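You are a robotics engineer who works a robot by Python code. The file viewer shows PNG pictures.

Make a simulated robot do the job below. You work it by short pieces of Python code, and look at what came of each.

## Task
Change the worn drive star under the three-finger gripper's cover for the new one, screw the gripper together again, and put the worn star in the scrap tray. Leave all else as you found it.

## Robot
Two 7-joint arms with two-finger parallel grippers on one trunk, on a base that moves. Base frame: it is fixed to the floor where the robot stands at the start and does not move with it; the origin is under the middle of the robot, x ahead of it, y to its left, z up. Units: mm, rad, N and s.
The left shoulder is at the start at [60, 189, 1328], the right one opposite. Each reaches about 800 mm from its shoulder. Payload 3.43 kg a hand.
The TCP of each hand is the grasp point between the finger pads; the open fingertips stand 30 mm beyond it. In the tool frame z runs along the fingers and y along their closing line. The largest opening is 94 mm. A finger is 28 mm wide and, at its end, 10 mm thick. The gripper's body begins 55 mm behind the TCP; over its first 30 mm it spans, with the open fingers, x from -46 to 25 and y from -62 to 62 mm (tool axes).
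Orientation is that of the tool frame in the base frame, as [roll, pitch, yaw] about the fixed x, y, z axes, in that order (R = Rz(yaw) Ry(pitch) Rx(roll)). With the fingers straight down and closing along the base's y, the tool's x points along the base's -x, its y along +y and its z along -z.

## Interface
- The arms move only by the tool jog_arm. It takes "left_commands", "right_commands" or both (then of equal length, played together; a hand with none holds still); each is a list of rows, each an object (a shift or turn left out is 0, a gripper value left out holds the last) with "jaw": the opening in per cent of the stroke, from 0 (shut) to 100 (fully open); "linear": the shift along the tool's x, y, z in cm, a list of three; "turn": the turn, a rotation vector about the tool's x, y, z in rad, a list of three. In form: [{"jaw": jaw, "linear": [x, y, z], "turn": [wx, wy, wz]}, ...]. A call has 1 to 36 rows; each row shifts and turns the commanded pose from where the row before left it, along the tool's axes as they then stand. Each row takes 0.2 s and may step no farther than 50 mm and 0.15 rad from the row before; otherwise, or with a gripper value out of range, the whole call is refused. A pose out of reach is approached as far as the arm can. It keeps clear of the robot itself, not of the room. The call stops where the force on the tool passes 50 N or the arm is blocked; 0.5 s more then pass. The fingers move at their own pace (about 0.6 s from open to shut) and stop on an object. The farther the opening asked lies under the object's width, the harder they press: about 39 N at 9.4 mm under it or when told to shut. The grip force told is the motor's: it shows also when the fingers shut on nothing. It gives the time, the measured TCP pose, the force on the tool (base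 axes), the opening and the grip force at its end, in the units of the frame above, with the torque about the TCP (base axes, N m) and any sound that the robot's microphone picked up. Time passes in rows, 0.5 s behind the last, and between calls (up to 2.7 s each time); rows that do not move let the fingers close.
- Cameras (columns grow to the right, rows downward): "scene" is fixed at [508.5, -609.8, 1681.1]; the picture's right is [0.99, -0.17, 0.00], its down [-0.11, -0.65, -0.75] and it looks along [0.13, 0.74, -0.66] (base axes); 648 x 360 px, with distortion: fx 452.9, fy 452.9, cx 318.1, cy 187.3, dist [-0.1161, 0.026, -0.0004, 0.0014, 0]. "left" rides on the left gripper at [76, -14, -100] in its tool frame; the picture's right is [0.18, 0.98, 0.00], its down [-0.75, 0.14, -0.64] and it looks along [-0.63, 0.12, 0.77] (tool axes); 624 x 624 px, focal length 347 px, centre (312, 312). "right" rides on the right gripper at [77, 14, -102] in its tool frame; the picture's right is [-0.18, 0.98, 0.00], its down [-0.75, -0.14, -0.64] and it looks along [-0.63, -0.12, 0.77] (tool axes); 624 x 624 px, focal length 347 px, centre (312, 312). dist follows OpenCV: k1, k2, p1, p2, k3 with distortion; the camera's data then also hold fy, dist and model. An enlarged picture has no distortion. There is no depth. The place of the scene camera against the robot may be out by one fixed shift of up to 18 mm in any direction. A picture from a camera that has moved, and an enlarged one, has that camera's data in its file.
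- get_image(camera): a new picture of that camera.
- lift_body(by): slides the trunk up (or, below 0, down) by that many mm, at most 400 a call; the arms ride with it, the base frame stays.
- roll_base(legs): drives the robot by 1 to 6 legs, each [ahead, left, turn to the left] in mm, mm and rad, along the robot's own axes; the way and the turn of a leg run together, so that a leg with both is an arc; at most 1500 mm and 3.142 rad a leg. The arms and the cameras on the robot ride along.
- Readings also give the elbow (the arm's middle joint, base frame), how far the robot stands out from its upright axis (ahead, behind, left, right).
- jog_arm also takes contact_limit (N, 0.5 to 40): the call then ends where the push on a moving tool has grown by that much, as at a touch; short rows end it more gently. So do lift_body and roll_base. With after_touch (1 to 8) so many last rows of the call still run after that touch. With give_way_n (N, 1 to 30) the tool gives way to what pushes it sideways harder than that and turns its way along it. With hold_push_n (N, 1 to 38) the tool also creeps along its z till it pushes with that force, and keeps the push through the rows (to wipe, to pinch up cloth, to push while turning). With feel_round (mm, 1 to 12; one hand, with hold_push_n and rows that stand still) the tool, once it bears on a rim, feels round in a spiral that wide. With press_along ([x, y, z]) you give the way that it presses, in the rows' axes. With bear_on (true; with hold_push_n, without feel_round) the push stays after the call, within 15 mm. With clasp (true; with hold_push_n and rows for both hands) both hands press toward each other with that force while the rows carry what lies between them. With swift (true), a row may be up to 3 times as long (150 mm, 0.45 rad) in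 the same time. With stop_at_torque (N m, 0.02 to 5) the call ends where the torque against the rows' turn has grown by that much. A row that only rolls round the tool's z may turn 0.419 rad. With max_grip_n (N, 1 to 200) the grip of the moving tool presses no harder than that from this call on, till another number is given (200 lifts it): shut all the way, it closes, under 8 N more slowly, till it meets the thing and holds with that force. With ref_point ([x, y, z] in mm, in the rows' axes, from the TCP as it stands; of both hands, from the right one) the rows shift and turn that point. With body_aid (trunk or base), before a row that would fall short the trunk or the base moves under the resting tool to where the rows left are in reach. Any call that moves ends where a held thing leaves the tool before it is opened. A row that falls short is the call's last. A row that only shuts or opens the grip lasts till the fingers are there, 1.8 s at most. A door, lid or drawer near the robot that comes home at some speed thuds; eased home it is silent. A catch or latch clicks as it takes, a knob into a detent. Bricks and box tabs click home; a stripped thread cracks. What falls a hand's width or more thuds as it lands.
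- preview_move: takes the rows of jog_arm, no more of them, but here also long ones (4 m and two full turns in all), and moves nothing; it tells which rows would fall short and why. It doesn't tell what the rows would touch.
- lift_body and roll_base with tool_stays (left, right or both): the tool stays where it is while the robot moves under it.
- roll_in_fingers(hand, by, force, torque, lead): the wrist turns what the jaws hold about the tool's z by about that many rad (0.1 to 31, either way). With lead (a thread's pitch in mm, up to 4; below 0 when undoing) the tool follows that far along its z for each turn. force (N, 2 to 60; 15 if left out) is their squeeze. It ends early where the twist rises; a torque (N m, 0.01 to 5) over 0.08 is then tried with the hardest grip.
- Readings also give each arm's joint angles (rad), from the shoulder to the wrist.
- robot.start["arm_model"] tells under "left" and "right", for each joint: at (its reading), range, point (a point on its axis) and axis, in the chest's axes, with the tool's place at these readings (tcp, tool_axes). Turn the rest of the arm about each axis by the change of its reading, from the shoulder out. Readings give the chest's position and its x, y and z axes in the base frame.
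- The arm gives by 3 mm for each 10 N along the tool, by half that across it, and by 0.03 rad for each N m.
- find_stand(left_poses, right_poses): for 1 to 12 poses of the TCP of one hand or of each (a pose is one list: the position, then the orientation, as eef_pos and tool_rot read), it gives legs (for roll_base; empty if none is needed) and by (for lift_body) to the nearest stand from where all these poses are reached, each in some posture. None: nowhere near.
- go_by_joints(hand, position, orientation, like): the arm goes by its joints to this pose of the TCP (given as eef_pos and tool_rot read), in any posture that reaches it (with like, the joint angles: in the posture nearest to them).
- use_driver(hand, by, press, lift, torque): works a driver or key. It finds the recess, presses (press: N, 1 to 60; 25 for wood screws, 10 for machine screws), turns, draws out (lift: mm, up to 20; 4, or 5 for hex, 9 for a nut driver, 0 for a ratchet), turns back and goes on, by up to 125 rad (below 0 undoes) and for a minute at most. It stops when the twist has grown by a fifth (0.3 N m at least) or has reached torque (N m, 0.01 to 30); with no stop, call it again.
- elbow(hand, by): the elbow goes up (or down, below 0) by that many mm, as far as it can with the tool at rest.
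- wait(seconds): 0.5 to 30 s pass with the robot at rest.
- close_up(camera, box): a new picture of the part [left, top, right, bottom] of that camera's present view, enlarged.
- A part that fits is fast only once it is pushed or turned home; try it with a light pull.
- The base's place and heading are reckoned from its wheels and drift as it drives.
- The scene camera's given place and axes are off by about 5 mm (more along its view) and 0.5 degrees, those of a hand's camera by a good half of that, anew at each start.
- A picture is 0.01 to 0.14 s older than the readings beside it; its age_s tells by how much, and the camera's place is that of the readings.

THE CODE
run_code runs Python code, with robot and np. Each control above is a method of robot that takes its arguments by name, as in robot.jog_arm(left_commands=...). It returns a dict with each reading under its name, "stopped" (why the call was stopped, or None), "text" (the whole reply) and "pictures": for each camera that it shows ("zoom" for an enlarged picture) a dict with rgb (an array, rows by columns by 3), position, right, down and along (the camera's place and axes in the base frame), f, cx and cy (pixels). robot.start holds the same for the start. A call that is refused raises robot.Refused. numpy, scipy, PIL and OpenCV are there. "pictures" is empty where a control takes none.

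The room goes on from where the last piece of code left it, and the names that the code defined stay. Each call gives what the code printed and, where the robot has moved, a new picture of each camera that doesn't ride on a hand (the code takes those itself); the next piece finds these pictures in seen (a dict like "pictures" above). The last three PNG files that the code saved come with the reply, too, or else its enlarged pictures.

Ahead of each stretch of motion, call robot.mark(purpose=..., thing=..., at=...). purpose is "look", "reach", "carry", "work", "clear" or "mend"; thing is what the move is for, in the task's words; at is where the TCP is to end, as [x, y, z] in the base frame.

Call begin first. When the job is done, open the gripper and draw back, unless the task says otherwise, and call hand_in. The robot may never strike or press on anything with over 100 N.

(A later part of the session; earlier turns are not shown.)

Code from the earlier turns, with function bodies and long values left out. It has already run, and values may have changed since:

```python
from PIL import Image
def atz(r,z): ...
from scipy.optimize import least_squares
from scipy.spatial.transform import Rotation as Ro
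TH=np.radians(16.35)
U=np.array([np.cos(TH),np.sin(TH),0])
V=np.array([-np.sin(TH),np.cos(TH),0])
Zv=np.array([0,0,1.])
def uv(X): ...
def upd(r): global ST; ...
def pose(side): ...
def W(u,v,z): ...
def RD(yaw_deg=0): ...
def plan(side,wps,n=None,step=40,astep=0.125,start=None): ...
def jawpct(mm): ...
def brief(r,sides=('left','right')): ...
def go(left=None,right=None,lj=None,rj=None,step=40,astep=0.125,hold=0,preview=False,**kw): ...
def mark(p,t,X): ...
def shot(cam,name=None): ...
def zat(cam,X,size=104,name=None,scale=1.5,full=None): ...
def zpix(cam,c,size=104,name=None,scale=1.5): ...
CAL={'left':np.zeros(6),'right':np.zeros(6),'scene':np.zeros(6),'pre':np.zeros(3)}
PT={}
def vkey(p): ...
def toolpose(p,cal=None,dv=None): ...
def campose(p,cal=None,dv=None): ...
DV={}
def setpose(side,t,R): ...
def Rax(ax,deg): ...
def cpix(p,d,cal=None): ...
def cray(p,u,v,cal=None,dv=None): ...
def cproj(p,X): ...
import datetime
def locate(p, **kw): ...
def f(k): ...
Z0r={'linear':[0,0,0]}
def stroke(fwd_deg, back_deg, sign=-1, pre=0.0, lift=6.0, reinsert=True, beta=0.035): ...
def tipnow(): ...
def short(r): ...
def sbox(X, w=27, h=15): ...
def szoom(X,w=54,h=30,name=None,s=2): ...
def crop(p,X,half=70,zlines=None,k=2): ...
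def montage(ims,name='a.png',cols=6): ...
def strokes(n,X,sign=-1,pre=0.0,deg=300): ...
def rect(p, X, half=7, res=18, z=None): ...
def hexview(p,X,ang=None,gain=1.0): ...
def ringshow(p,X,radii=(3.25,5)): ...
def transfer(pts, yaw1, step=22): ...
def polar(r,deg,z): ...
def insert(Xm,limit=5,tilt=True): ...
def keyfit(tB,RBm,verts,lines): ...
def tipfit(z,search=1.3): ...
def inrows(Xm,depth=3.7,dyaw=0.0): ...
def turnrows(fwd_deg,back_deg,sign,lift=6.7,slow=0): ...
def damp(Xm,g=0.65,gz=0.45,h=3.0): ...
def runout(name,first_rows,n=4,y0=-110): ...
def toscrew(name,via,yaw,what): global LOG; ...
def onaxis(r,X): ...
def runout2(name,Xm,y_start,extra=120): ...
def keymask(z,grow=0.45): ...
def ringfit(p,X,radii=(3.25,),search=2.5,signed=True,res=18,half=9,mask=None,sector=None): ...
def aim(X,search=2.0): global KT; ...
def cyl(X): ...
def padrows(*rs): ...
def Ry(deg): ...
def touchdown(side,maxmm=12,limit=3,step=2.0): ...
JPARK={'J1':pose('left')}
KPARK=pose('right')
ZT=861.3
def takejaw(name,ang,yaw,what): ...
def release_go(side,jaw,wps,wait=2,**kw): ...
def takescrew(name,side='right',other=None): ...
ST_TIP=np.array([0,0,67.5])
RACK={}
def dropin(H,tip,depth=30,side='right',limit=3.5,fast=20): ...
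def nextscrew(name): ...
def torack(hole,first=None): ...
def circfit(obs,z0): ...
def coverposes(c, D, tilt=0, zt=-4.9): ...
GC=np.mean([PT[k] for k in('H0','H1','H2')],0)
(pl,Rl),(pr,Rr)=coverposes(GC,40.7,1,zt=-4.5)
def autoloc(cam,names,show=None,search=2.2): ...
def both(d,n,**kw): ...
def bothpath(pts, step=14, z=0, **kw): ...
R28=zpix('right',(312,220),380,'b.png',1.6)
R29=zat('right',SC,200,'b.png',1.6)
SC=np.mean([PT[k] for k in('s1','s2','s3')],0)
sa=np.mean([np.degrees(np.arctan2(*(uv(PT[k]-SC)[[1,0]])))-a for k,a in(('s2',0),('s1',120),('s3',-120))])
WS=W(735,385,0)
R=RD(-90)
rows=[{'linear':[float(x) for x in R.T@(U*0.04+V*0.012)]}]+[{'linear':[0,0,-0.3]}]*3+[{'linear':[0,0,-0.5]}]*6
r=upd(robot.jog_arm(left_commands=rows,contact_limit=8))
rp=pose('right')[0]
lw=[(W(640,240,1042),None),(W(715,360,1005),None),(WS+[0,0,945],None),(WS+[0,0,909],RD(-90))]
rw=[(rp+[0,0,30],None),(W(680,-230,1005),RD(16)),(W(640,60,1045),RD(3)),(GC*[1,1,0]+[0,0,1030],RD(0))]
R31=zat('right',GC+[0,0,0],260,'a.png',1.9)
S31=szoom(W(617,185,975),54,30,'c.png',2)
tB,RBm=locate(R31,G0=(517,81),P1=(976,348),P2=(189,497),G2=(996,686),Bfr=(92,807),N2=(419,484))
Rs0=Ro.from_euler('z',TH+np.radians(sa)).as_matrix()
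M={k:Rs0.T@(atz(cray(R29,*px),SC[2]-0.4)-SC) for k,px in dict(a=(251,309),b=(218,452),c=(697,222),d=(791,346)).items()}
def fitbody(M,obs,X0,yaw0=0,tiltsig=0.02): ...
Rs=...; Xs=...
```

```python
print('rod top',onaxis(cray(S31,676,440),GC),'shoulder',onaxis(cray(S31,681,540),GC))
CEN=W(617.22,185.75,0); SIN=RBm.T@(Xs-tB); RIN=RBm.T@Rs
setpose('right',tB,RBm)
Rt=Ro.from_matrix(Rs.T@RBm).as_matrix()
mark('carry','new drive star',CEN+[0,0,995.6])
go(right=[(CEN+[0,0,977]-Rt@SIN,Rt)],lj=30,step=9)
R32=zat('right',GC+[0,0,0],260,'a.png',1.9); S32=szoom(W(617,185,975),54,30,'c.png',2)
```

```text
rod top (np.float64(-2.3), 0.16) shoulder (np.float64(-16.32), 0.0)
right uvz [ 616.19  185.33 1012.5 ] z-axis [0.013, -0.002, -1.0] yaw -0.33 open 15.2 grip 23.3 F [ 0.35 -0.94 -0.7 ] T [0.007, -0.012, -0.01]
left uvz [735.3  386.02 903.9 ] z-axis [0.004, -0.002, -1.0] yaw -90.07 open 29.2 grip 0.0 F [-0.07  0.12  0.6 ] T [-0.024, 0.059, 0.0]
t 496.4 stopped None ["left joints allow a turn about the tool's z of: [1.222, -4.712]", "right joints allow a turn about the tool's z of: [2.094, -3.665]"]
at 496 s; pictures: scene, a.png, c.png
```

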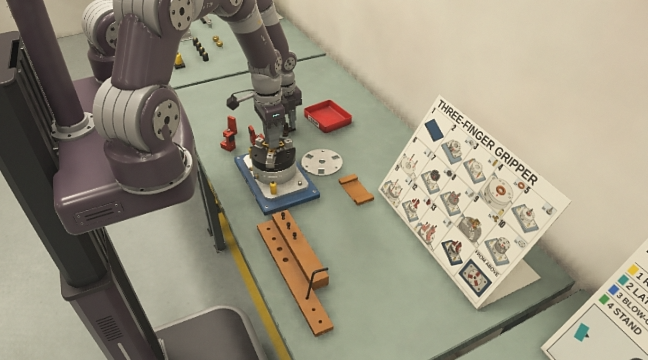

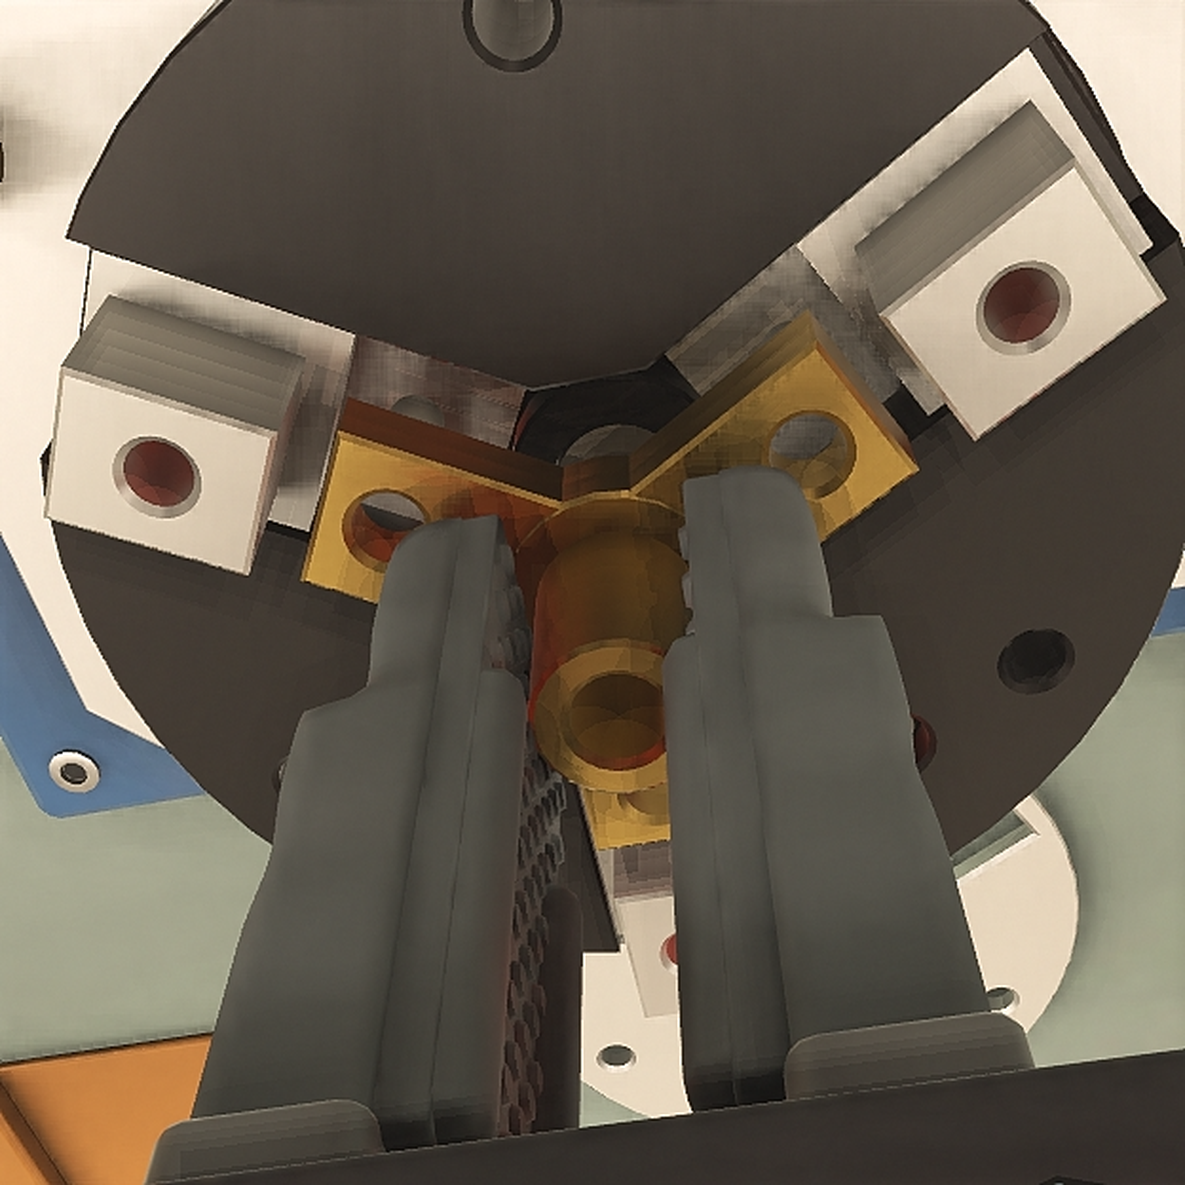

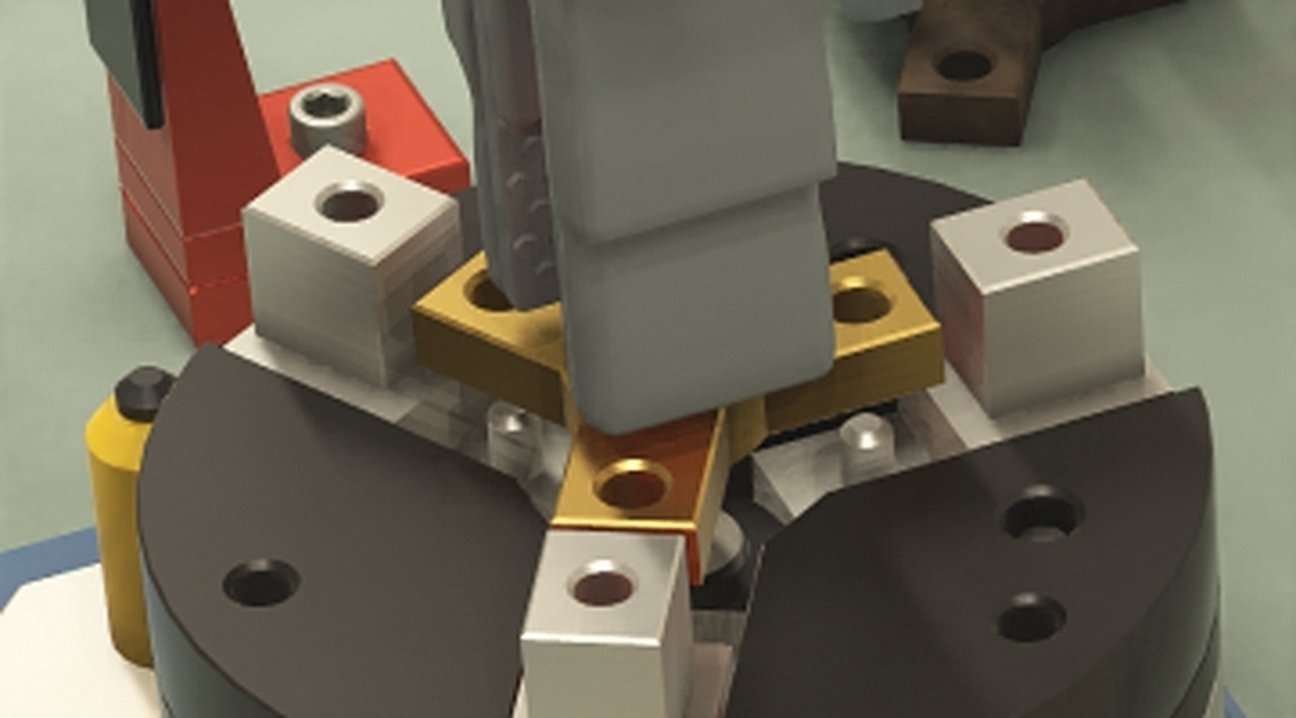

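```python
tB,RBm=locate(R32,P1=(1023,307),P2=(157,477),G2=(1036,661),Bfr=(74,771),G0=(512,13))
Xs,Rs=fitbody(M,[(R32,'a',(339,434)),(R32,'b',(304,580)),(R32,'c',(818,339)),(R32,'d',(919,468)),(R32,'h1',(813,454)),(R32,'hub',(619,721)),(S32,'h2',(632,483)),(S32,'h0',(860,301))],tB-[0,0,36])
setpose('right',tB,RBm); print(uv(RBm[:,2]*1000))
```

```text
locate dv [ 0.51 -0.75  0.44] res 1.26
pos [617.04 185.59 976.84] rot deg (u,v,z) [ 0.03 -0.12  0.15] res px [-0.4 -0.8  3.  -1.9 -0.   2.3 -1.7  0.2 -4.5 -0.1  1.4  0.   1.4 -1.1 -3.2 -0.3]
[  14.29   -0.81 -999.9 ]
at 496 s; pictures: none, as the robot has not moved
```

```python
def down(side,mm,step,limit,lat=(0,0),**kw):
    R=pose(side)[1]; rows=[{'linear':[float(x) for x in R.T@(U*lat[0]+V*lat[1])/10]}] if any(lat) else []
    rows+=[{'linear':[float(x) for x in R.T@np.array([0,0,-step/10])]}]*int(np.ceil(mm/step))
    r=upd(robot.jog_arm(**{side+'_commands':rows},contact_limit=limit,**kw)); brief(r,[side]); return r
down('right',22,2,7,lat=(0.15,0.15))
R33=zat('right',GC+[0,0,0],260,'a.png',1.6); S33=szoom(W(617,185,975),54,30,'c.png',2); print('star z',(pose('right')[0]+pose('right')[1]@SIN)[2])
```

```text
right uvz [618.09 185.4  996.  ] z-axis [0.013, -0.001, -1.0] yaw -0.33 open 15.2 grip 22.7 F [ 0.17  0.58 -1.3 ] T [0.029, -0.008, 0.02]
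t 499.4 stopped stopped in row 12 (right hand): the force on the tool changed by as much as was asked; the commanded pose now lies on the row's line, as far along as the tool got ["right joints allow a turn about the tool's z of: [2.094, -3.665]", "stopped in row 12 (right hand): the force on the tool changed by as much as was asked; the commanded pose now lies on the row's line, as far along as the tool got"]
star z 960.2499432239981
at 499 s; pictures: scene, a.png, c.png
```

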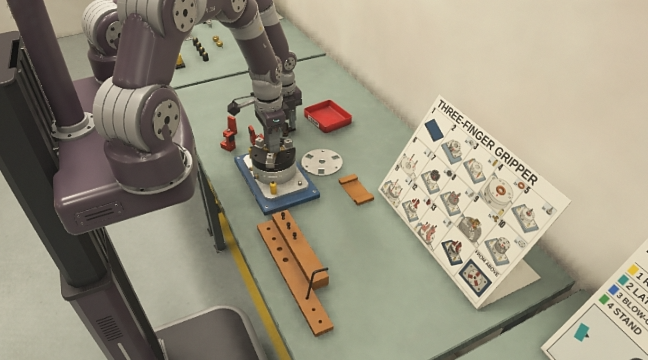

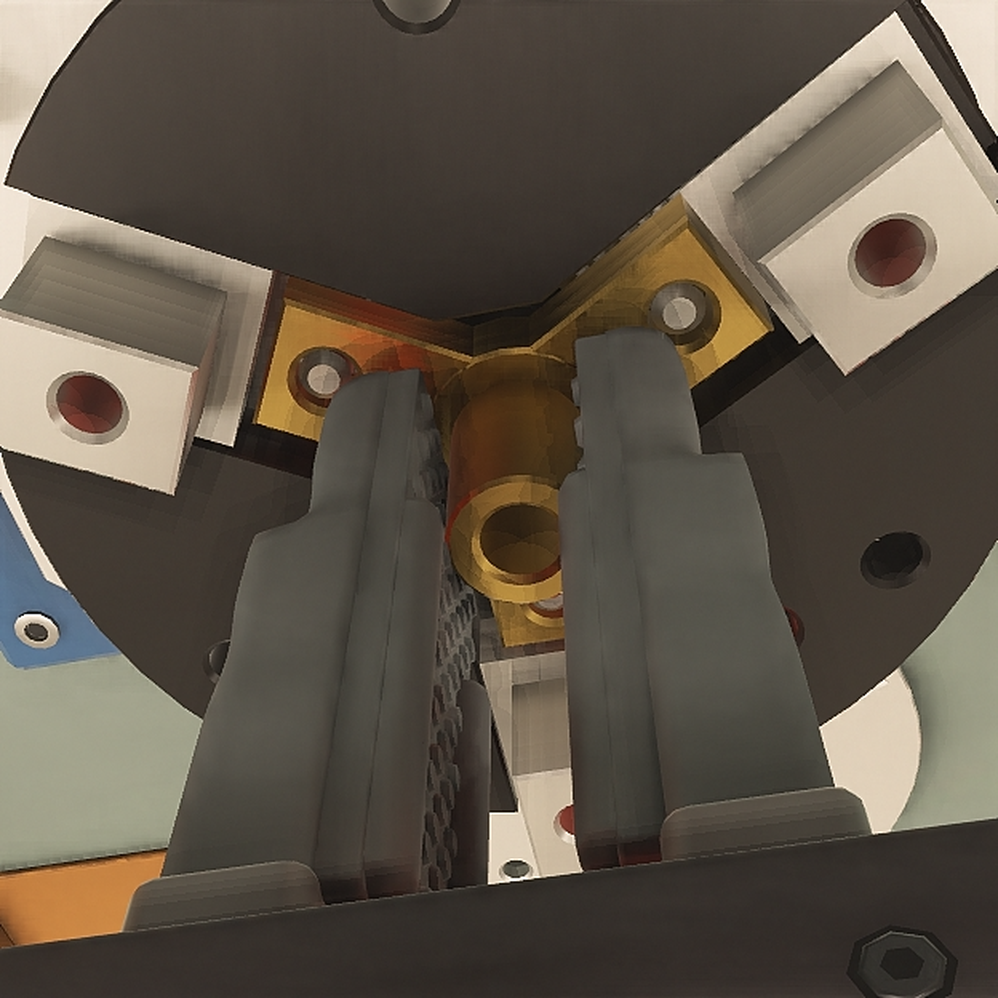

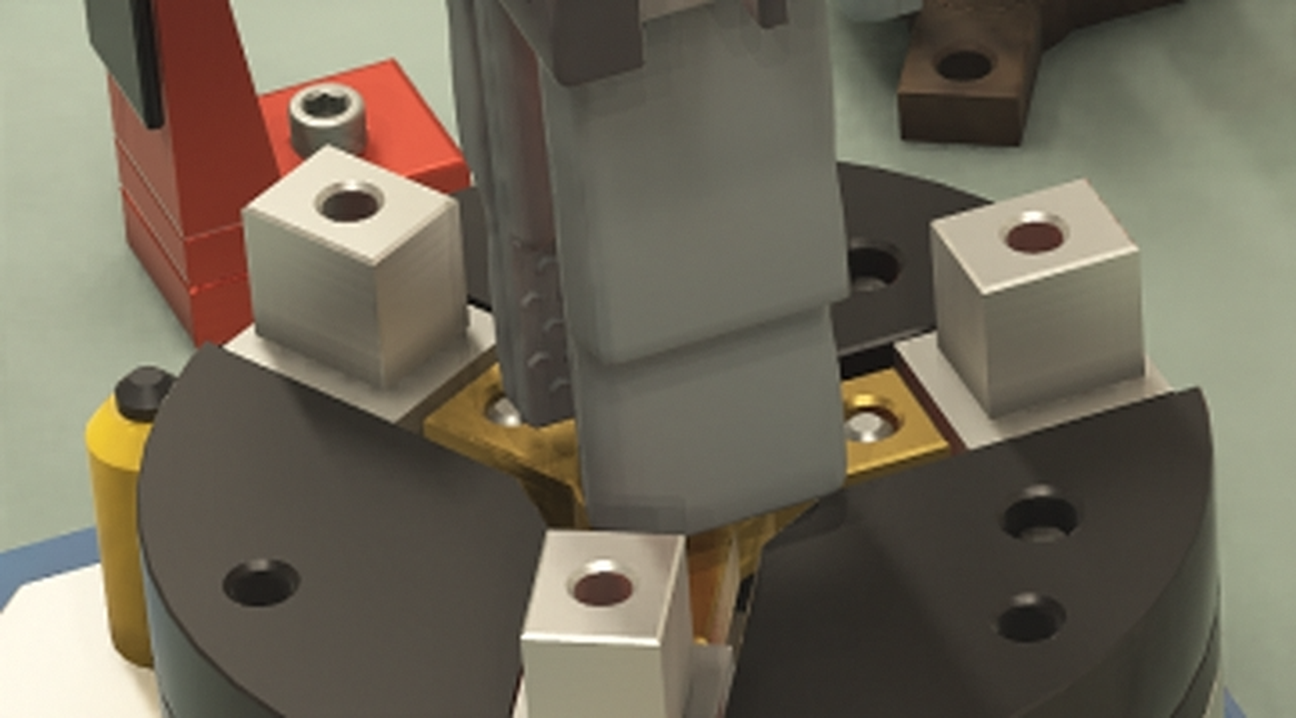

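```python
S34=szoom(W(768,193,866),54,30,'c.png',2)
ZC=ZT+5.6
HM={'H0':np.array([-49,0,0.]),'H1':np.array([24.5,-42.43,0]),'H2':np.array([24.5,42.43,0]),'c':np.zeros(3)}
CPX={}
for k in('H0','H1','H2'):
    X0=W(768,193,ZC)+W(*HM[k]); X,sc=ringfit(S34,X0,radii=(4.5,),signed=False,search=4,half=10); CPX[k]=X; print(k,uv(X),round(sc,2))
CP=np.mean(list(CPX.values()),0); ca=np.mean([(np.degrees(np.arctan2(*(uv(CPX[k]-CP)[[1,0]])))-a+180)%360-180 for k,a in(('H0',180),('H1',-60),('H2',60))]); print(uv(CP),ca)
print('from hands',[uv(atz(cray(R28,*px),ZC)) for px in((383,699),(806,805))])
```

```text
H0 [717.73 192.01 866.9 ] 0.36
H1 [791.79 150.84 866.9 ] 0.35
H2 [790.46 235.49 866.9 ] 0.32
[766.66 192.78 866.9 ] 0.9008599435471657
from hands [array([792.42, 150.67, 866.9 ]), array([719.31, 191.58, 866.9 ])]
at 499 s; pictures: c.png
```

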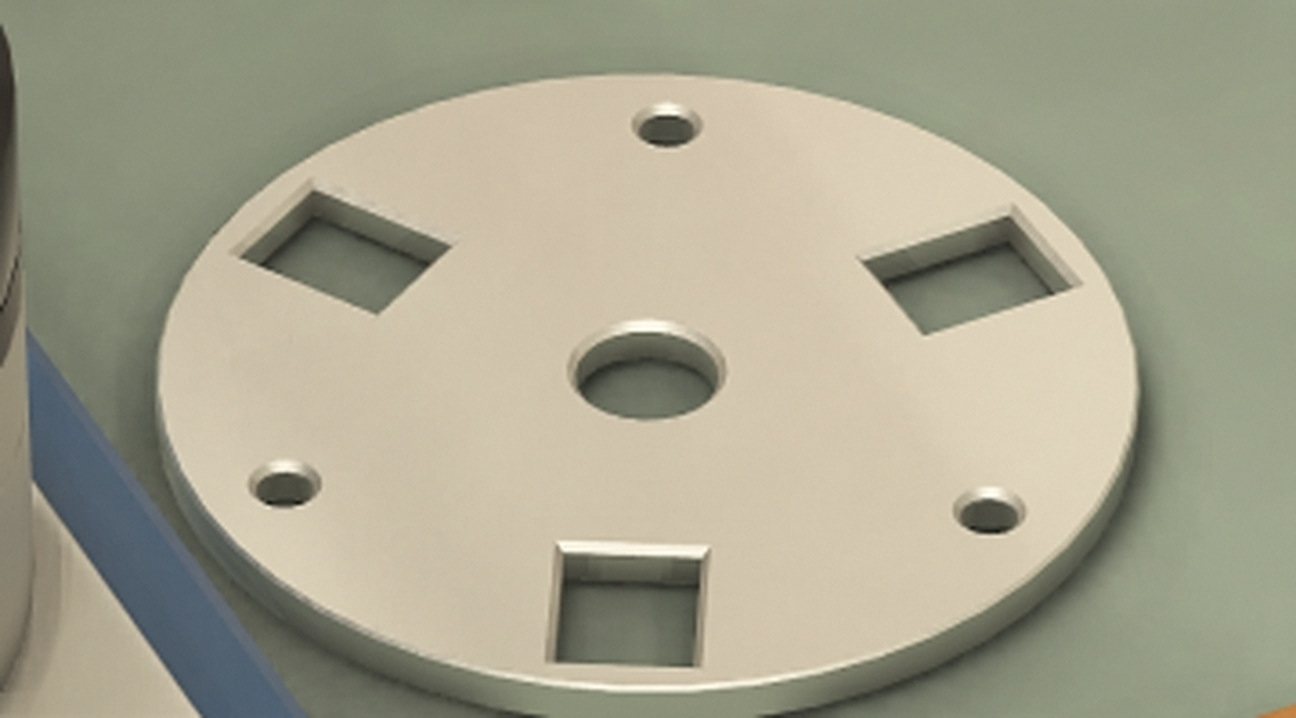

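```python
def coverposes(c,D,tilt=1,zt=-4.9,ang=0):
    out=[]; Vv=Rax(Zv,ang)@V
    for sgn,yaw in((1,-90),(-1,90)):
        R=RD(yaw+ang)@Ry(-tilt); corner=np.array(c)+Vv*sgn*D+[0,0,zt]
        out.append((corner-R@np.array([-14.2,0,30]),R))
    return out
CP=W(767.2,192.6,866.9)
(pl,Rl_),(pr,Rr_)=coverposes(CP,42,1,zt=10,ang=0.9)
lp=pose('left')[0]; rp=pose('right')[0]
rrows=[{'jaw':jawpct(27)},Z0r]+plan('right',[(rp+[0,0,32],None),(W(680,135,1040),RD(50)),(W(755,118,990),RD(88)),(pr+[0,0,25]-V*6,Rr_),(pr,Rr_)],step=36)
rrows[5]['jaw']=100
lrows=plan('left',[(lp+[0,0,35],None),(W(755,320,950),RD(-90)),(pl+[0,0,22]+V*12,Rl_),(pl,Rl_)],n=len(rrows)); lrows[4]['jaw']=100
mark('reach','cover',pr-[0,0,15])
r=upd(robot.jog_arm(left_commands=lrows,right_commands=rrows)); brief(r)
L35=zpix('left',(312,220),380,'a.png',1.6); R35=zpix('right',(312,220),380,'b.png',1.6); S35=szoom(W(617,185,965),54,30,'c.png',2)
```

```text
left uvz [765.66 248.3  907.  ] z-axis [-0.002, -0.022, -1.0] yaw -89.32 open 94.1 grip 0.1 F [-0.36  0.21  0.5 ] T [0.003, 0.01, -0.01]
right uvz [765.67 134.29 903.9 ] z-axis [-0.006, 0.016, -1.0] yaw 90.66 open 94.1 grip 0.1 F [ 0.89 -0.16 -0.3 ] T [-0.063, -0.002, -0.04]
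t 504.1 stopped None ["left joints allow a turn about the tool's z of: [1.396, -4.538]", "right joints allow a turn about the tool's z of: [4.014, -1.745]"]
at 504 s; pictures: scene, a.png, b.png, c.png
```

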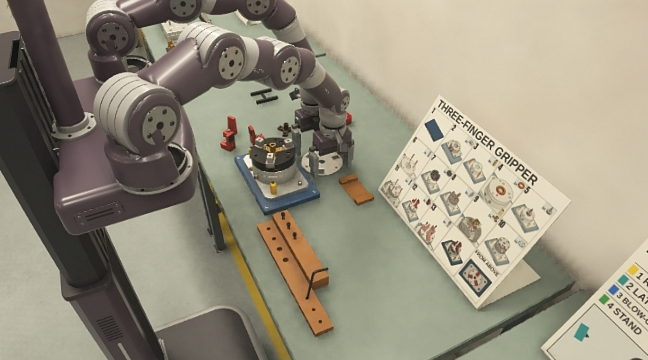

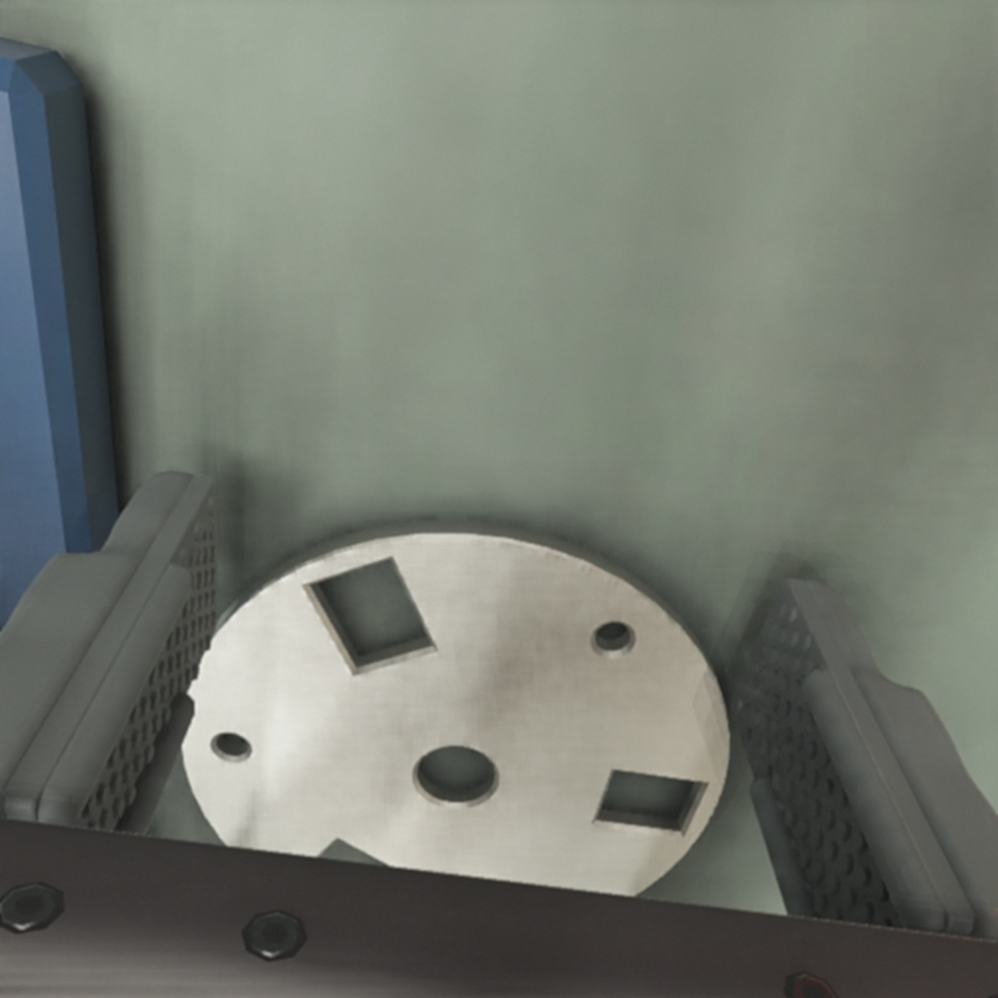

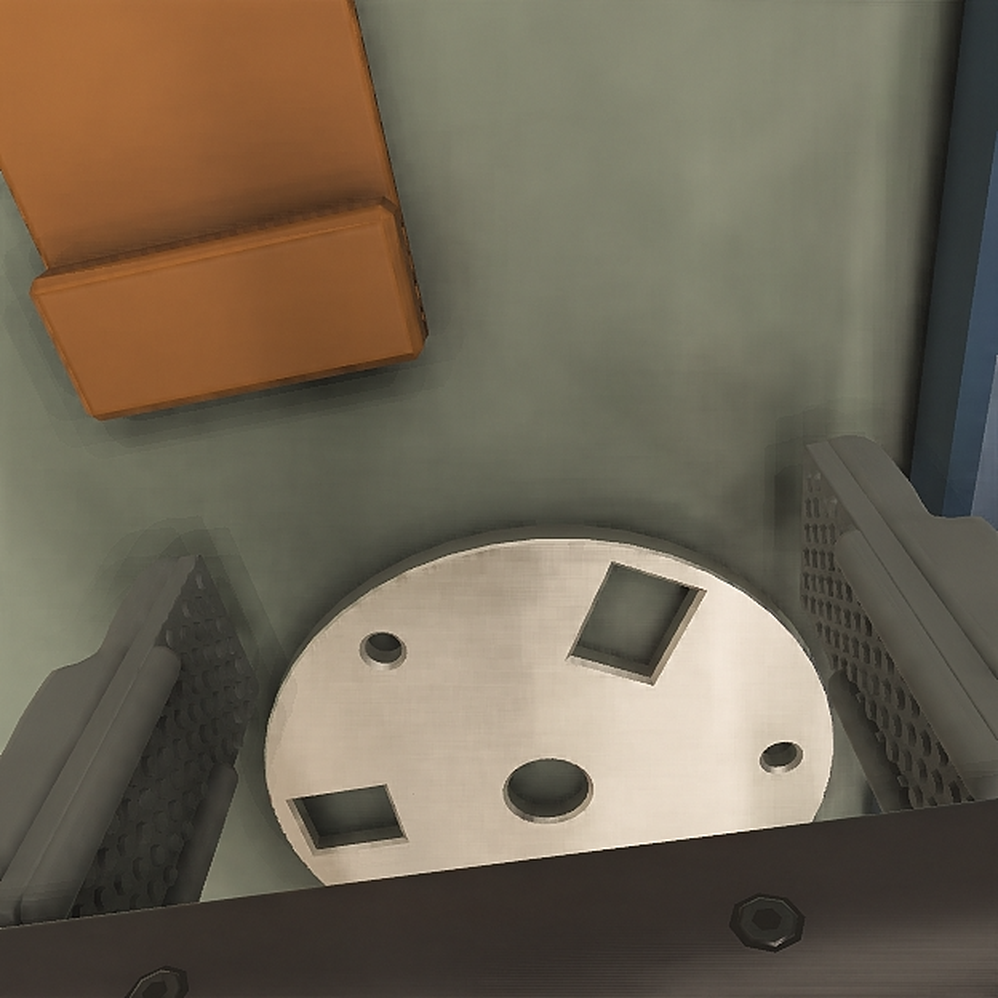

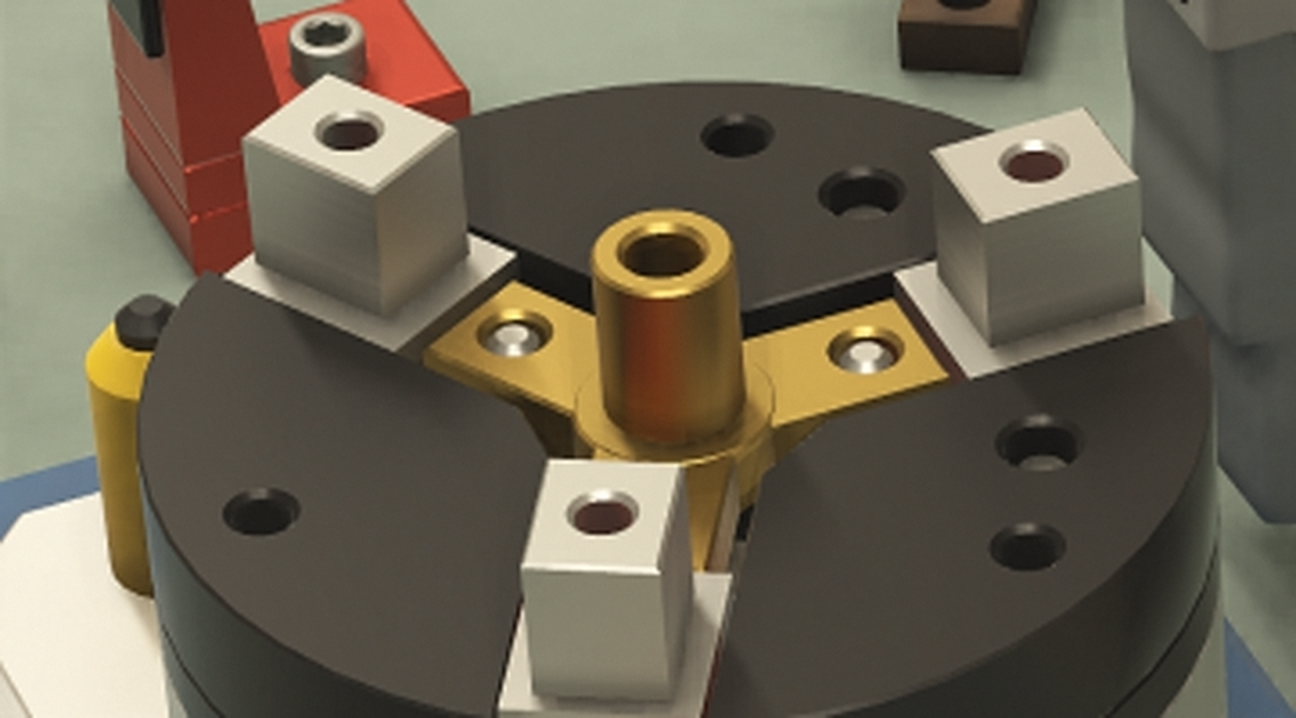

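```python
CPs=np.mean(list(CPX.values()),0)
def tocov(X,c,ang): return uv(Rax(Zv,-ang)@(X-c))
wc=[Rax([0,0,1],120)@tocov(atz(cray(S34,*px),ZC),CPs,ca) for px in((556,540),(711,546),(546,663),(704,668))]; print(np.array(wc))
ri,ro,wt=np.mean([wc[0][0],wc[1][0]]),np.mean([wc[2][0],wc[3][0]]),np.mean([abs(w[1]) for w in wc]); print(ri,ro,wt)
for i,a in enumerate((0,120,-120)):
    for nm,(r_,t_) in dict(ip=(ri,wt),im=(ri,-wt),op=(ro,wt),om=(ro,-wt)).items(): HM[f'w{i}{nm}']=Rax([0,0,1],a)@[r_,t_,0]
def setcov(c,ang):
    for k,v in HM.items(): PT['cv'+k]=c+Rax(Zv,ang)@W(*v)
def nearest(p,pxs,keys):
    return {min(keys,key=lambda k:np.linalg.norm(cproj(p,PT[k])-px)):px for px in pxs}
setcov(CP,0.9); CK=['cv'+k for k in HM]
def locfree(p,obs,ps=3.0):
    def f(dv):
        o,Rc=campose(p,CAL,dv); out=[]
        for k,px in obs.items():
            d=Rc.T@(PT[k]-o); out+=list((cpix(p,d)-px)/1.2)
        return np.r_[out,dv[:3]/ps,dv[3:5]/0.0015,dv[5]/0.005]
    s=least_squares(f,np.zeros(6),loss='soft_l1'); DV[vkey(p)]=s.x; print(p['cam'],'dv',uv(s.x[:3]),np.degrees(s.x[5]).round(2),'res px',np.round(np.abs(s.fun[:-6]).reshape(-1,2).max(1)*1.2,1)); t,R=toolpose(p); setpose(p['cam'],t,R); return t,R
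tA,RAm=locfree(L35,nearest(L35,[(613,639),(231,746),(456,775),(302,583),(394,557),(438,651),(356,675),(611,770),(709,781),(594,823),(686,835)],CK))
tB,RBm=locfree(R35,nearest(R35,[(383,650),(781,757),(548,790),(611,561),(707,589),(566,658),(654,685),(286,799),(388,784),(409,843),(314,856)],CK))
print(uv(tA),uv(tB))
```

```text
[[33.33 -9.22 -0.  ]
 [33.34  9.32  0.  ]
 [56.08 -9.11  0.  ]
 [55.88  9.53  0.  ]]
33.33264630895917 55.979893534142654 9.295772790034874
left dv [-0.55 -1.39  1.78] 0.04 res px [0.4 2.4 1.7 0.8 2.4 1.4 1.6 3.1 0.7 2.9 2.3]
right dv [ 0.78 -1.15  2.83] -0.13 res px [1.1 0.4 1.3 1.2 0.3 2.  0.4 0.3 1.1 0.8 0.3]
[765.42 247.32 908.78] [766.29 133.24 907.04]
at 504 s; pictures: none, as the robot has not moved
```

```python
t_,R_=locfree(R28,nearest(R28,[(383,699),(806,805),(626,606),(727,634),(578,706),(672,733),(285,851),(388,836)],CK)); print('at release',uv(t_),np.round(uv(R_[:,2]),3))
setpose('left',tA,RAm); setpose('right',tB,RBm)
(pl,Rl_),(pr,Rr_)=coverposes(CP,40.7,1,zt=-4.4,ang=0.9); print(uv(pl),uv(pr))
```

```text
right dv [-0.58 -1.91  1.99] -0.04 res px [1.5 0.2 1.3 1.2 2.2 0.9 1.8 1.4]
at release [766.95 132.58 893.2 ] [-0.    0.01 -1.  ]
[766.33 248.01 892.25] [768.07 137.19 892.25]
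at 504 s; pictures: none, as the robot has not moved
```

```python
r=go(left=[(pl,Rl_)],right=[(pr,Rr_)],step=7,contact_limit=5)
L36=zpix('left',(312,220),380,'a.png',1.6); R36=zpix('right',(312,220),380,'b.png',1.6)
```

```text
left uvz [768.01 248.14 890.5 ] z-axis [0.002, -0.015, -1.0] yaw -88.81 open 94.1 grip 0.0 F [0.26 0.55 0.4 ] T [-0.028, -0.023, -0.01]
right uvz [769.13 139.01 890.8 ] z-axis [0.001, 0.012, -1.0] yaw 90.94 open 94.1 grip 0.1 F [ 0.05 -1.26  0.6 ] T [-0.003, -0.01, 0.02]
t 505.4 stopped None ["left joints allow a turn about the tool's z of: [1.396, -4.538]", "right joints allow a turn about the tool's z of: [4.014, -1.745]"]
at 505 s; pictures: scene, a.png, b.png
```

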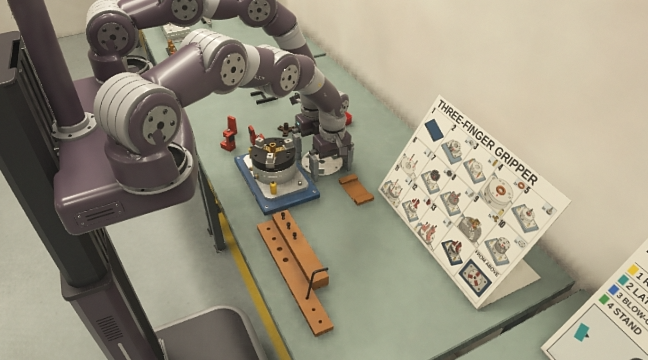

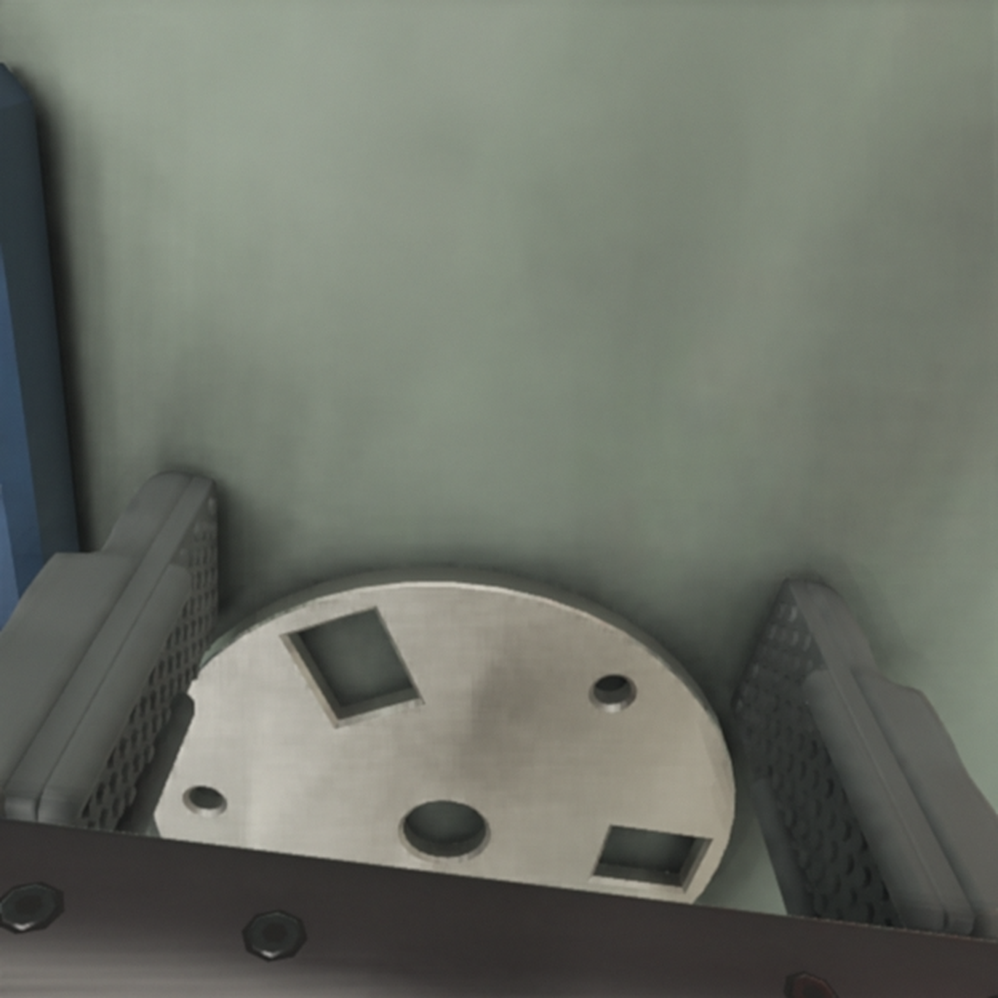

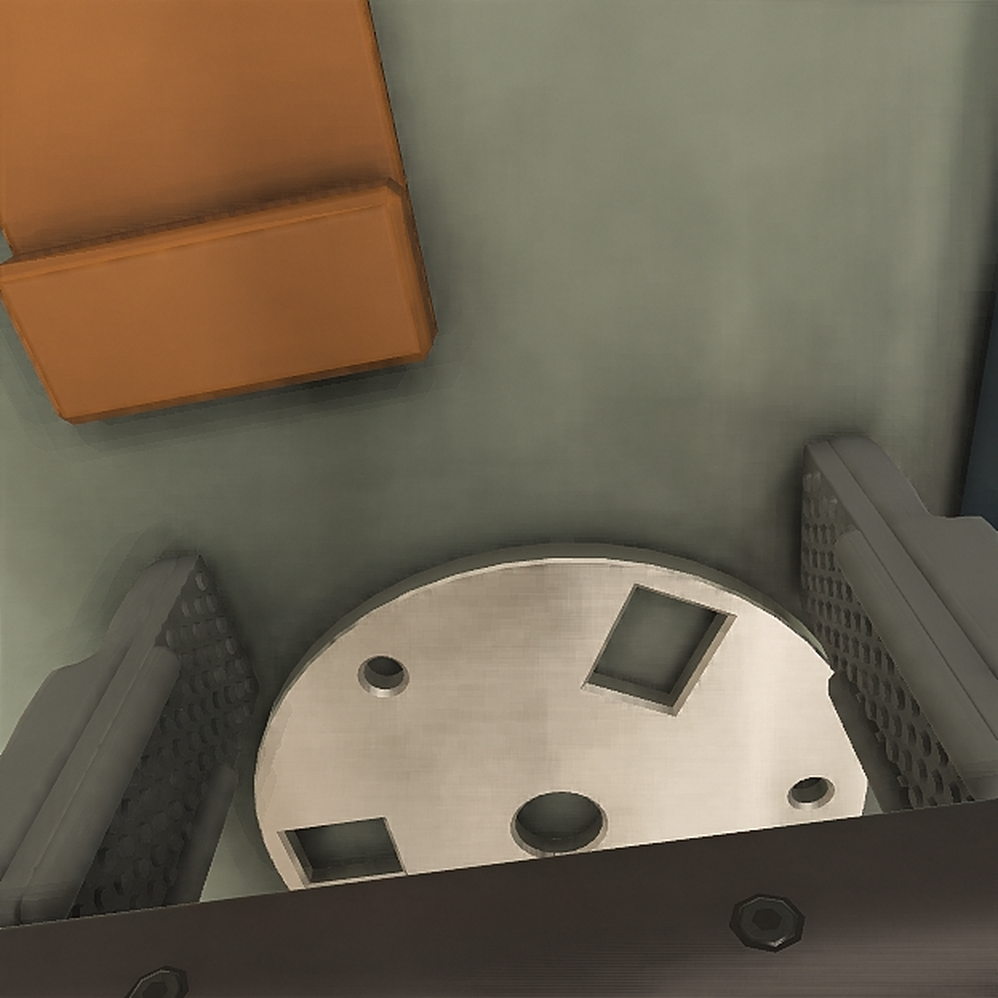

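```python
g=globals()
names=[k for k,v in g.items() if callable(v) and getattr(v,'__module__',None) in (None,'__main__',__name__ if '__name__' in g else None) and hasattr(v,'__code__')]
np.set_printoptions(precision=2,suppress=True)
for k,v in PT.items(): print(k,uv(v),end='; ')
print(); print('HM',HM); print('CK',CK); print('RACK',RACK); print('JPARK',JPARK); print('KPARK',KPARK); print('ST_TIP',ST_TIP)
```

```text
Bnl [549.27 298.78 880.61]; C0 [568.37 185.78 973.08]; C1 [641.8  143.55 973.3 ]; C2 [641.79 228.3  973.08]; J2 [595.16 147.25 993.22]; J0 [661.79 186.01 993.24]; J1 [594.86 224.24 993.36]; Bnr [549.64  72.69 880.58]; Bfr [685.37  72.97 880.7 ]; mark [781.53  40.14 876.77]; hi1 [567.74   5.87 891.27]; hi2 [567.86 -30.08 891.29]; hi3 [567.96 -65.99 891.26]; lo1 [527.68   5.82 873.4 ]; lo2 [527.77 -30.14 873.37]; e1 [ 528.22 -218.97  873.93]; e2 [ 528.46 -251.03  873.93]; e3 [ 528.45 -283.    873.91]; s1 [ 659.48 -287.89  867.81]; s2 [ 698.96 -293.32  867.8 ]; s3 [ 674.42 -324.78  867.78]; shub [ 677.55 -302.04  888.97]; Bfl [685.15 299.21 880.7 ]; hub [617.19 185.86 980.97]; C0u [568.84 185.9  976.97]; C1u [641.68 143.67 976.9 ]; C2u [641.44 228.31 976.97]; P2 [594.85 146.94 979.37]; P0 [661.89 185.76 979.44]; P1 [594.76 224.58 979.32]; H1 [641.89 143.44 967.17]; H0 [568.28 185.5  967.24]; H2 [641.8  228.18 967.05]; GL [657.28 268.34 900.91]; YR [581.53 102.68 928.84]; GR [658.13 103.55 899.35]; N1 [605.58 205.82 959.56]; N0 [640.43 185.59 959.71]; G0 [568.38 185.86 961.33]; G1 [642.11 143.47 961.35]; G2 [642.1  228.42 961.32]; D2 [650.65 212.35 961.27]; N2 [605.69 165.52 959.71]; cvH0 [718.21 191.83 866.9 ]; cvH1 [792.36 150.56 866.9 ]; cvH2 [791.03 235.41 866.9 ]; cvc [767.2 192.6 866.9]; cvw0ip [800.38 202.42 866.9 ]; cvw0im [800.67 183.83 866.9 ]; cvw0op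 [823.03 202.77 866.9 ]; cvw0om [823.32 184.18 866.9 ]; cvw1ip [742.11 216.43 866.9 ]; cvw1im [758.06 225.98 866.9 ]; cvw1op [730.48 235.86 866.9 ]; cvw1om [746.43 245.41 866.9 ]; cvw2ip [759.11 158.95 866.9 ]; cvw2im [742.87 168.   866.9 ]; cvw2op [748.1  139.17 866.9 ]; cvw2om [731.85 148.21 866.9 ]; 
HM {'H0': array([-49.,   0.,   0.]), 'H1': array([ 24.5 , -42.43,   0.  ]), 'H2': array([24.5 , 42.43,  0.  ]), 'c': array([0., 0., 0.]), 'w0ip': array([33.33,  9.3 ,  0.  ]), 'w0im': array([33.33, -9.3 ,  0.  ]), 'w0op': array([55.98,  9.3 ,  0.  ]), 'w0om': array([55.98, -9.3 ,  0.  ]), 'w1ip': array([-24.72,  24.22,   0.  ]), 'w1im': array([-8.62, 33.51,  0.  ]), 'w1op': array([-36.04,  43.83,   0.  ]), 'w1om': array([-19.94,  53.13,   0.  ]), 'w2ip': array([ -8.62, -33.51,   0.  ]), 'w2im': array([-24.72, -24.22,   0.  ]), 'w2op': array([-19.94, -53.13,   0.  ]), 'w2om': array([-36.04, -43.83,   0.  ])}
CK ['cvH0', 'cvH1', 'cvH2', 'cvc', 'cvw0ip', 'cvw0im', 'cvw0op', 'cvw0om', 'cvw1ip', 'cvw1im', 'cvw1op', 'cvw1om', 'cvw2ip', 'cvw2im', 'cvw2op', 'cvw2om']
RACK {'hi3': (array([562. ,  95.5, 931. ]), array([[-0.96, -0.28,  0.01],
       [-0.28,  0.96, -0.  ],
       [-0.  , -0.  , -1.  ]])), 'hi2': (array([556. , 130.4, 931.8]), array([[-0.96, -0.28, -0.  ],
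       [-0.28,  0.96,  0.  ],
       [ 0.  ,  0.  , -1.  ]])), 'hi1': (array([544.3, 165.6, 931.7]), array([[-0.96, -0.28, -0.  ],
       [-0.28,  0.96,  0.  ],
       [ 0.  ,  0.  , -1.  ]]))}
JPARK {'J1': (array([418.7, 513.9, 924.8]), array([[-0.72,  0.69,  0.05],
       [ 0.69,  0.72, -0.05],
       [-0.07,  0.  , -1.  ]])), 'J0': (array([491. , 535. , 924.5]), array([[-0.96, -0.28, -0.07],
       [-0.28,  0.96, -0.03],
       [ 0.08, -0.  , -1.  ]])), 'J2': (array([428.9, 597.3, 926.1]), array([[-0.68, -0.73,  0.05],
       [-0.73,  0.69,  0.06],
       [-0.08,  0.  , -1.  ]]))}
KPARK (array([578. , -58.3, 965.5]), array([[-0.96, -0.28, -0.09],
       [-0.28,  0.96, -0.03],
       [ 0.09, -0.  , -1.  ]]))
ST_TIP [ 0.   0.  67.5]
at 505 s; pictures: none, as the robot has not moved
```

```python
a=shot('left'); b=shot('right'); s=shot('scene')
montage([Image.fromarray(a['rgb']),Image.fromarray(b['rgb'])],'a.png',cols=2); Image.fromarray(s['rgb']).resize((1296,720),Image.LANCZOS).save('b.png')
print(uv(pose('left')[0]),uv(pose('right')[0]),uv(pl),uv(pr),uv(CP)); print(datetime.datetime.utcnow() if hasattr(datetime,'datetime') else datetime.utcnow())
print(uv(Rl[:,2]),uv(Rl_[:,2]),uv(Rl[:,0]),uv(Rl_[:,0]))
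```

```text
[768.01 248.14 890.5 ] [769.13 139.01 890.8 ] [766.33 248.01 892.25] [768.07 137.19 892.25] [767.2 192.6 866.9]
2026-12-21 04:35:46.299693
[-0.   -0.02 -1.  ] [ 0.   -0.02 -1.  ] [ 0.    1.   -0.02] [-0.02  1.   -0.02]
at 505 s; pictures: a.png, b.png
```

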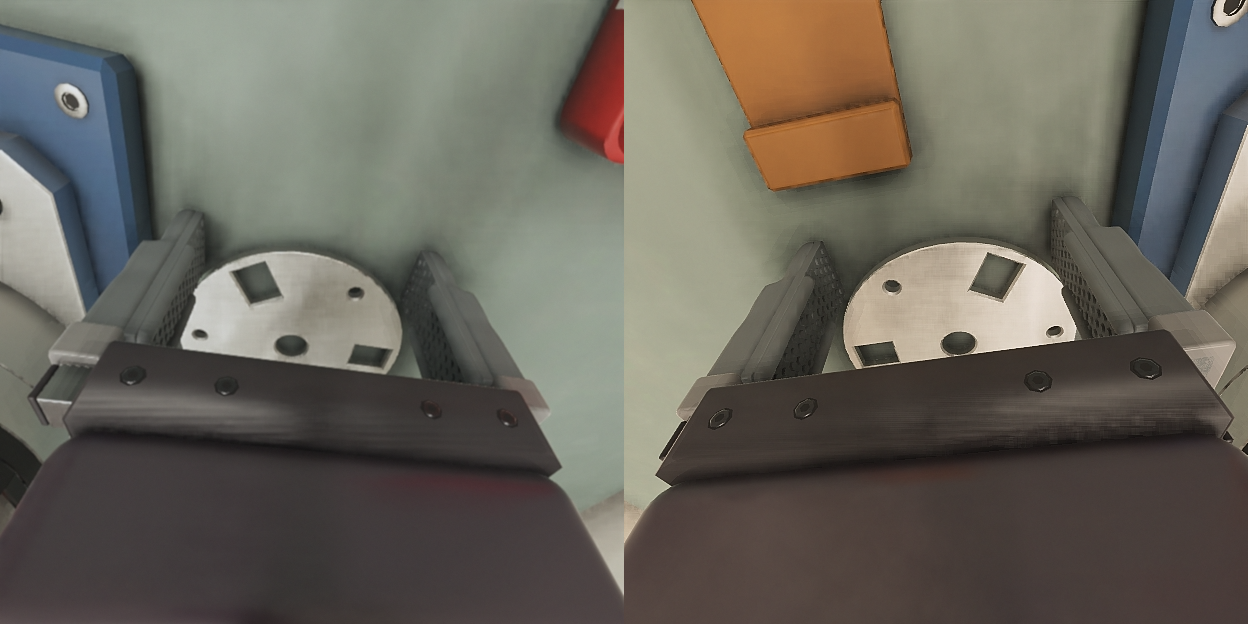

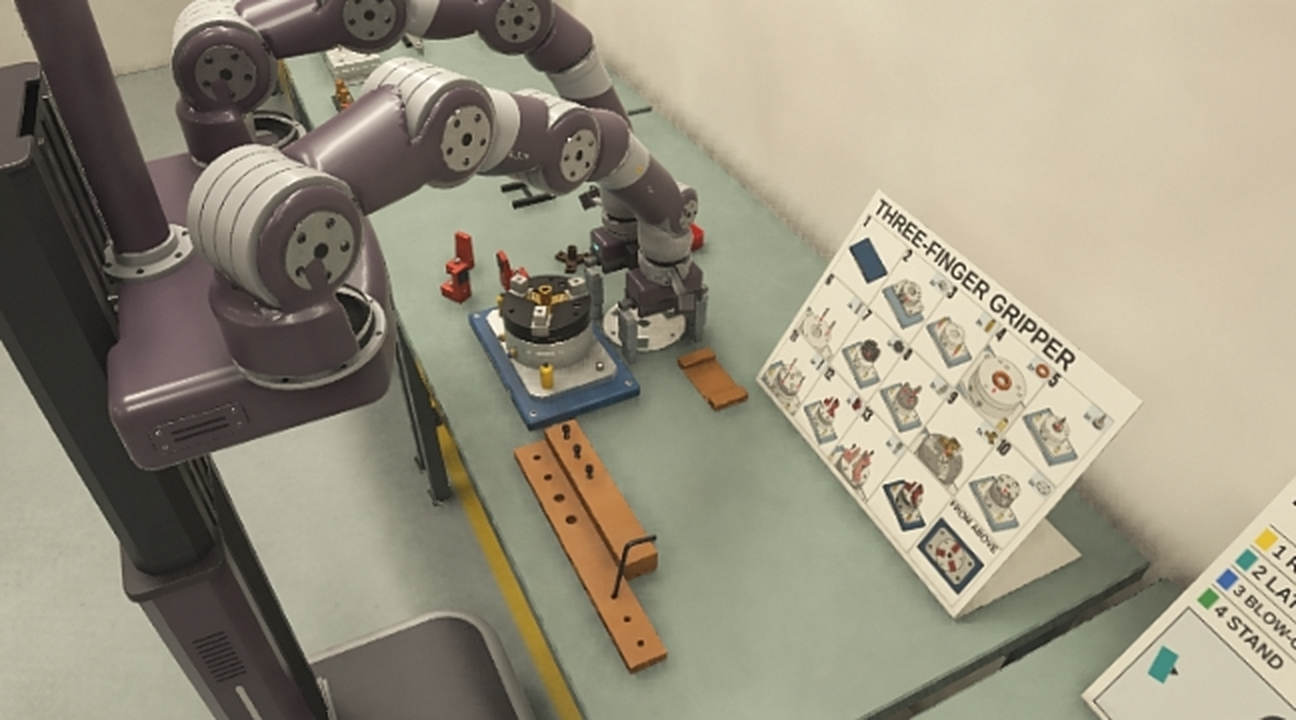

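```python
mark('reach','cover',pose('left')[0])
rows=[{'jaw':0}]+[Z0r]*6
r=upd(robot.jog_arm(left_commands=rows,right_commands=rows,max_grip_n=10)); brief(r)
if 76<r['left_opening']<86 and 76<r['right_opening']<86:
    mark('carry','cover',W(617.3,241,992.5))
    r=bothpath([W(0,0,7)],step=4,z=2)
    L37=zpix('left',(290,330),250,'a.png',1); R37=zpix('right',(335,330),250,'b.png',1)
    S37=szoom(CP+[0,0,10],72,40,'c.png',2)
```

```text
left uvz [766.86 250.97 891.5 ] z-axis [-0.002, -0.01, -1.0] yaw -88.69 open 85.8 grip 7.2 F [-0.98  5.19  0.  ] T [0.176, -0.041, 0.0]
right uvz [768.   137.26 890.3 ] z-axis [0.0, 0.012, -1.0] yaw 90.88 open 80.9 grip 6.0 F [-0.51 -6.73  1.3 ] T [-0.173, 0.051, -0.01]
t 507.6 stopped None ['left_mean force: [-1.51, 4.04, 0.32]', 'right_mean force: [1.35, -4.26, 0.93]', "left joints allow a turn about the tool's z of: [1.396, -4.538]", "right joints allow a turn about the tool's z of: [4.014, -1.745]"]
left uvz [766.16 252.12 896.9 ] z-axis [0.002, -0.007, -1.0] yaw -88.92 open 84.9 grip 9.8 F [ 0.11  9.97 -0.9 ] T [0.271, 0.035, 0.04]
right uvz [768.48 135.34 895.7 ] z-axis [-0.004, 0.013, -1.0] yaw 91.11 open 74.9 grip 6.4 F [-0.76 -9.68 -1.8 ] T [-0.269, 0.006, 0.08]
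t 509.4 stopped None ['left_mean force: [-1.91, 7.77, -0.61]', 'right_mean force: [1.77, -7.76, -0.75]', "left joints allow a turn about the tool's z of: [1.396, -4.538]", "right joints allow a turn about the tool's z of: [4.014, -1.745]"]
at 509 s; pictures: scene, a.png, b.png, c.png
```

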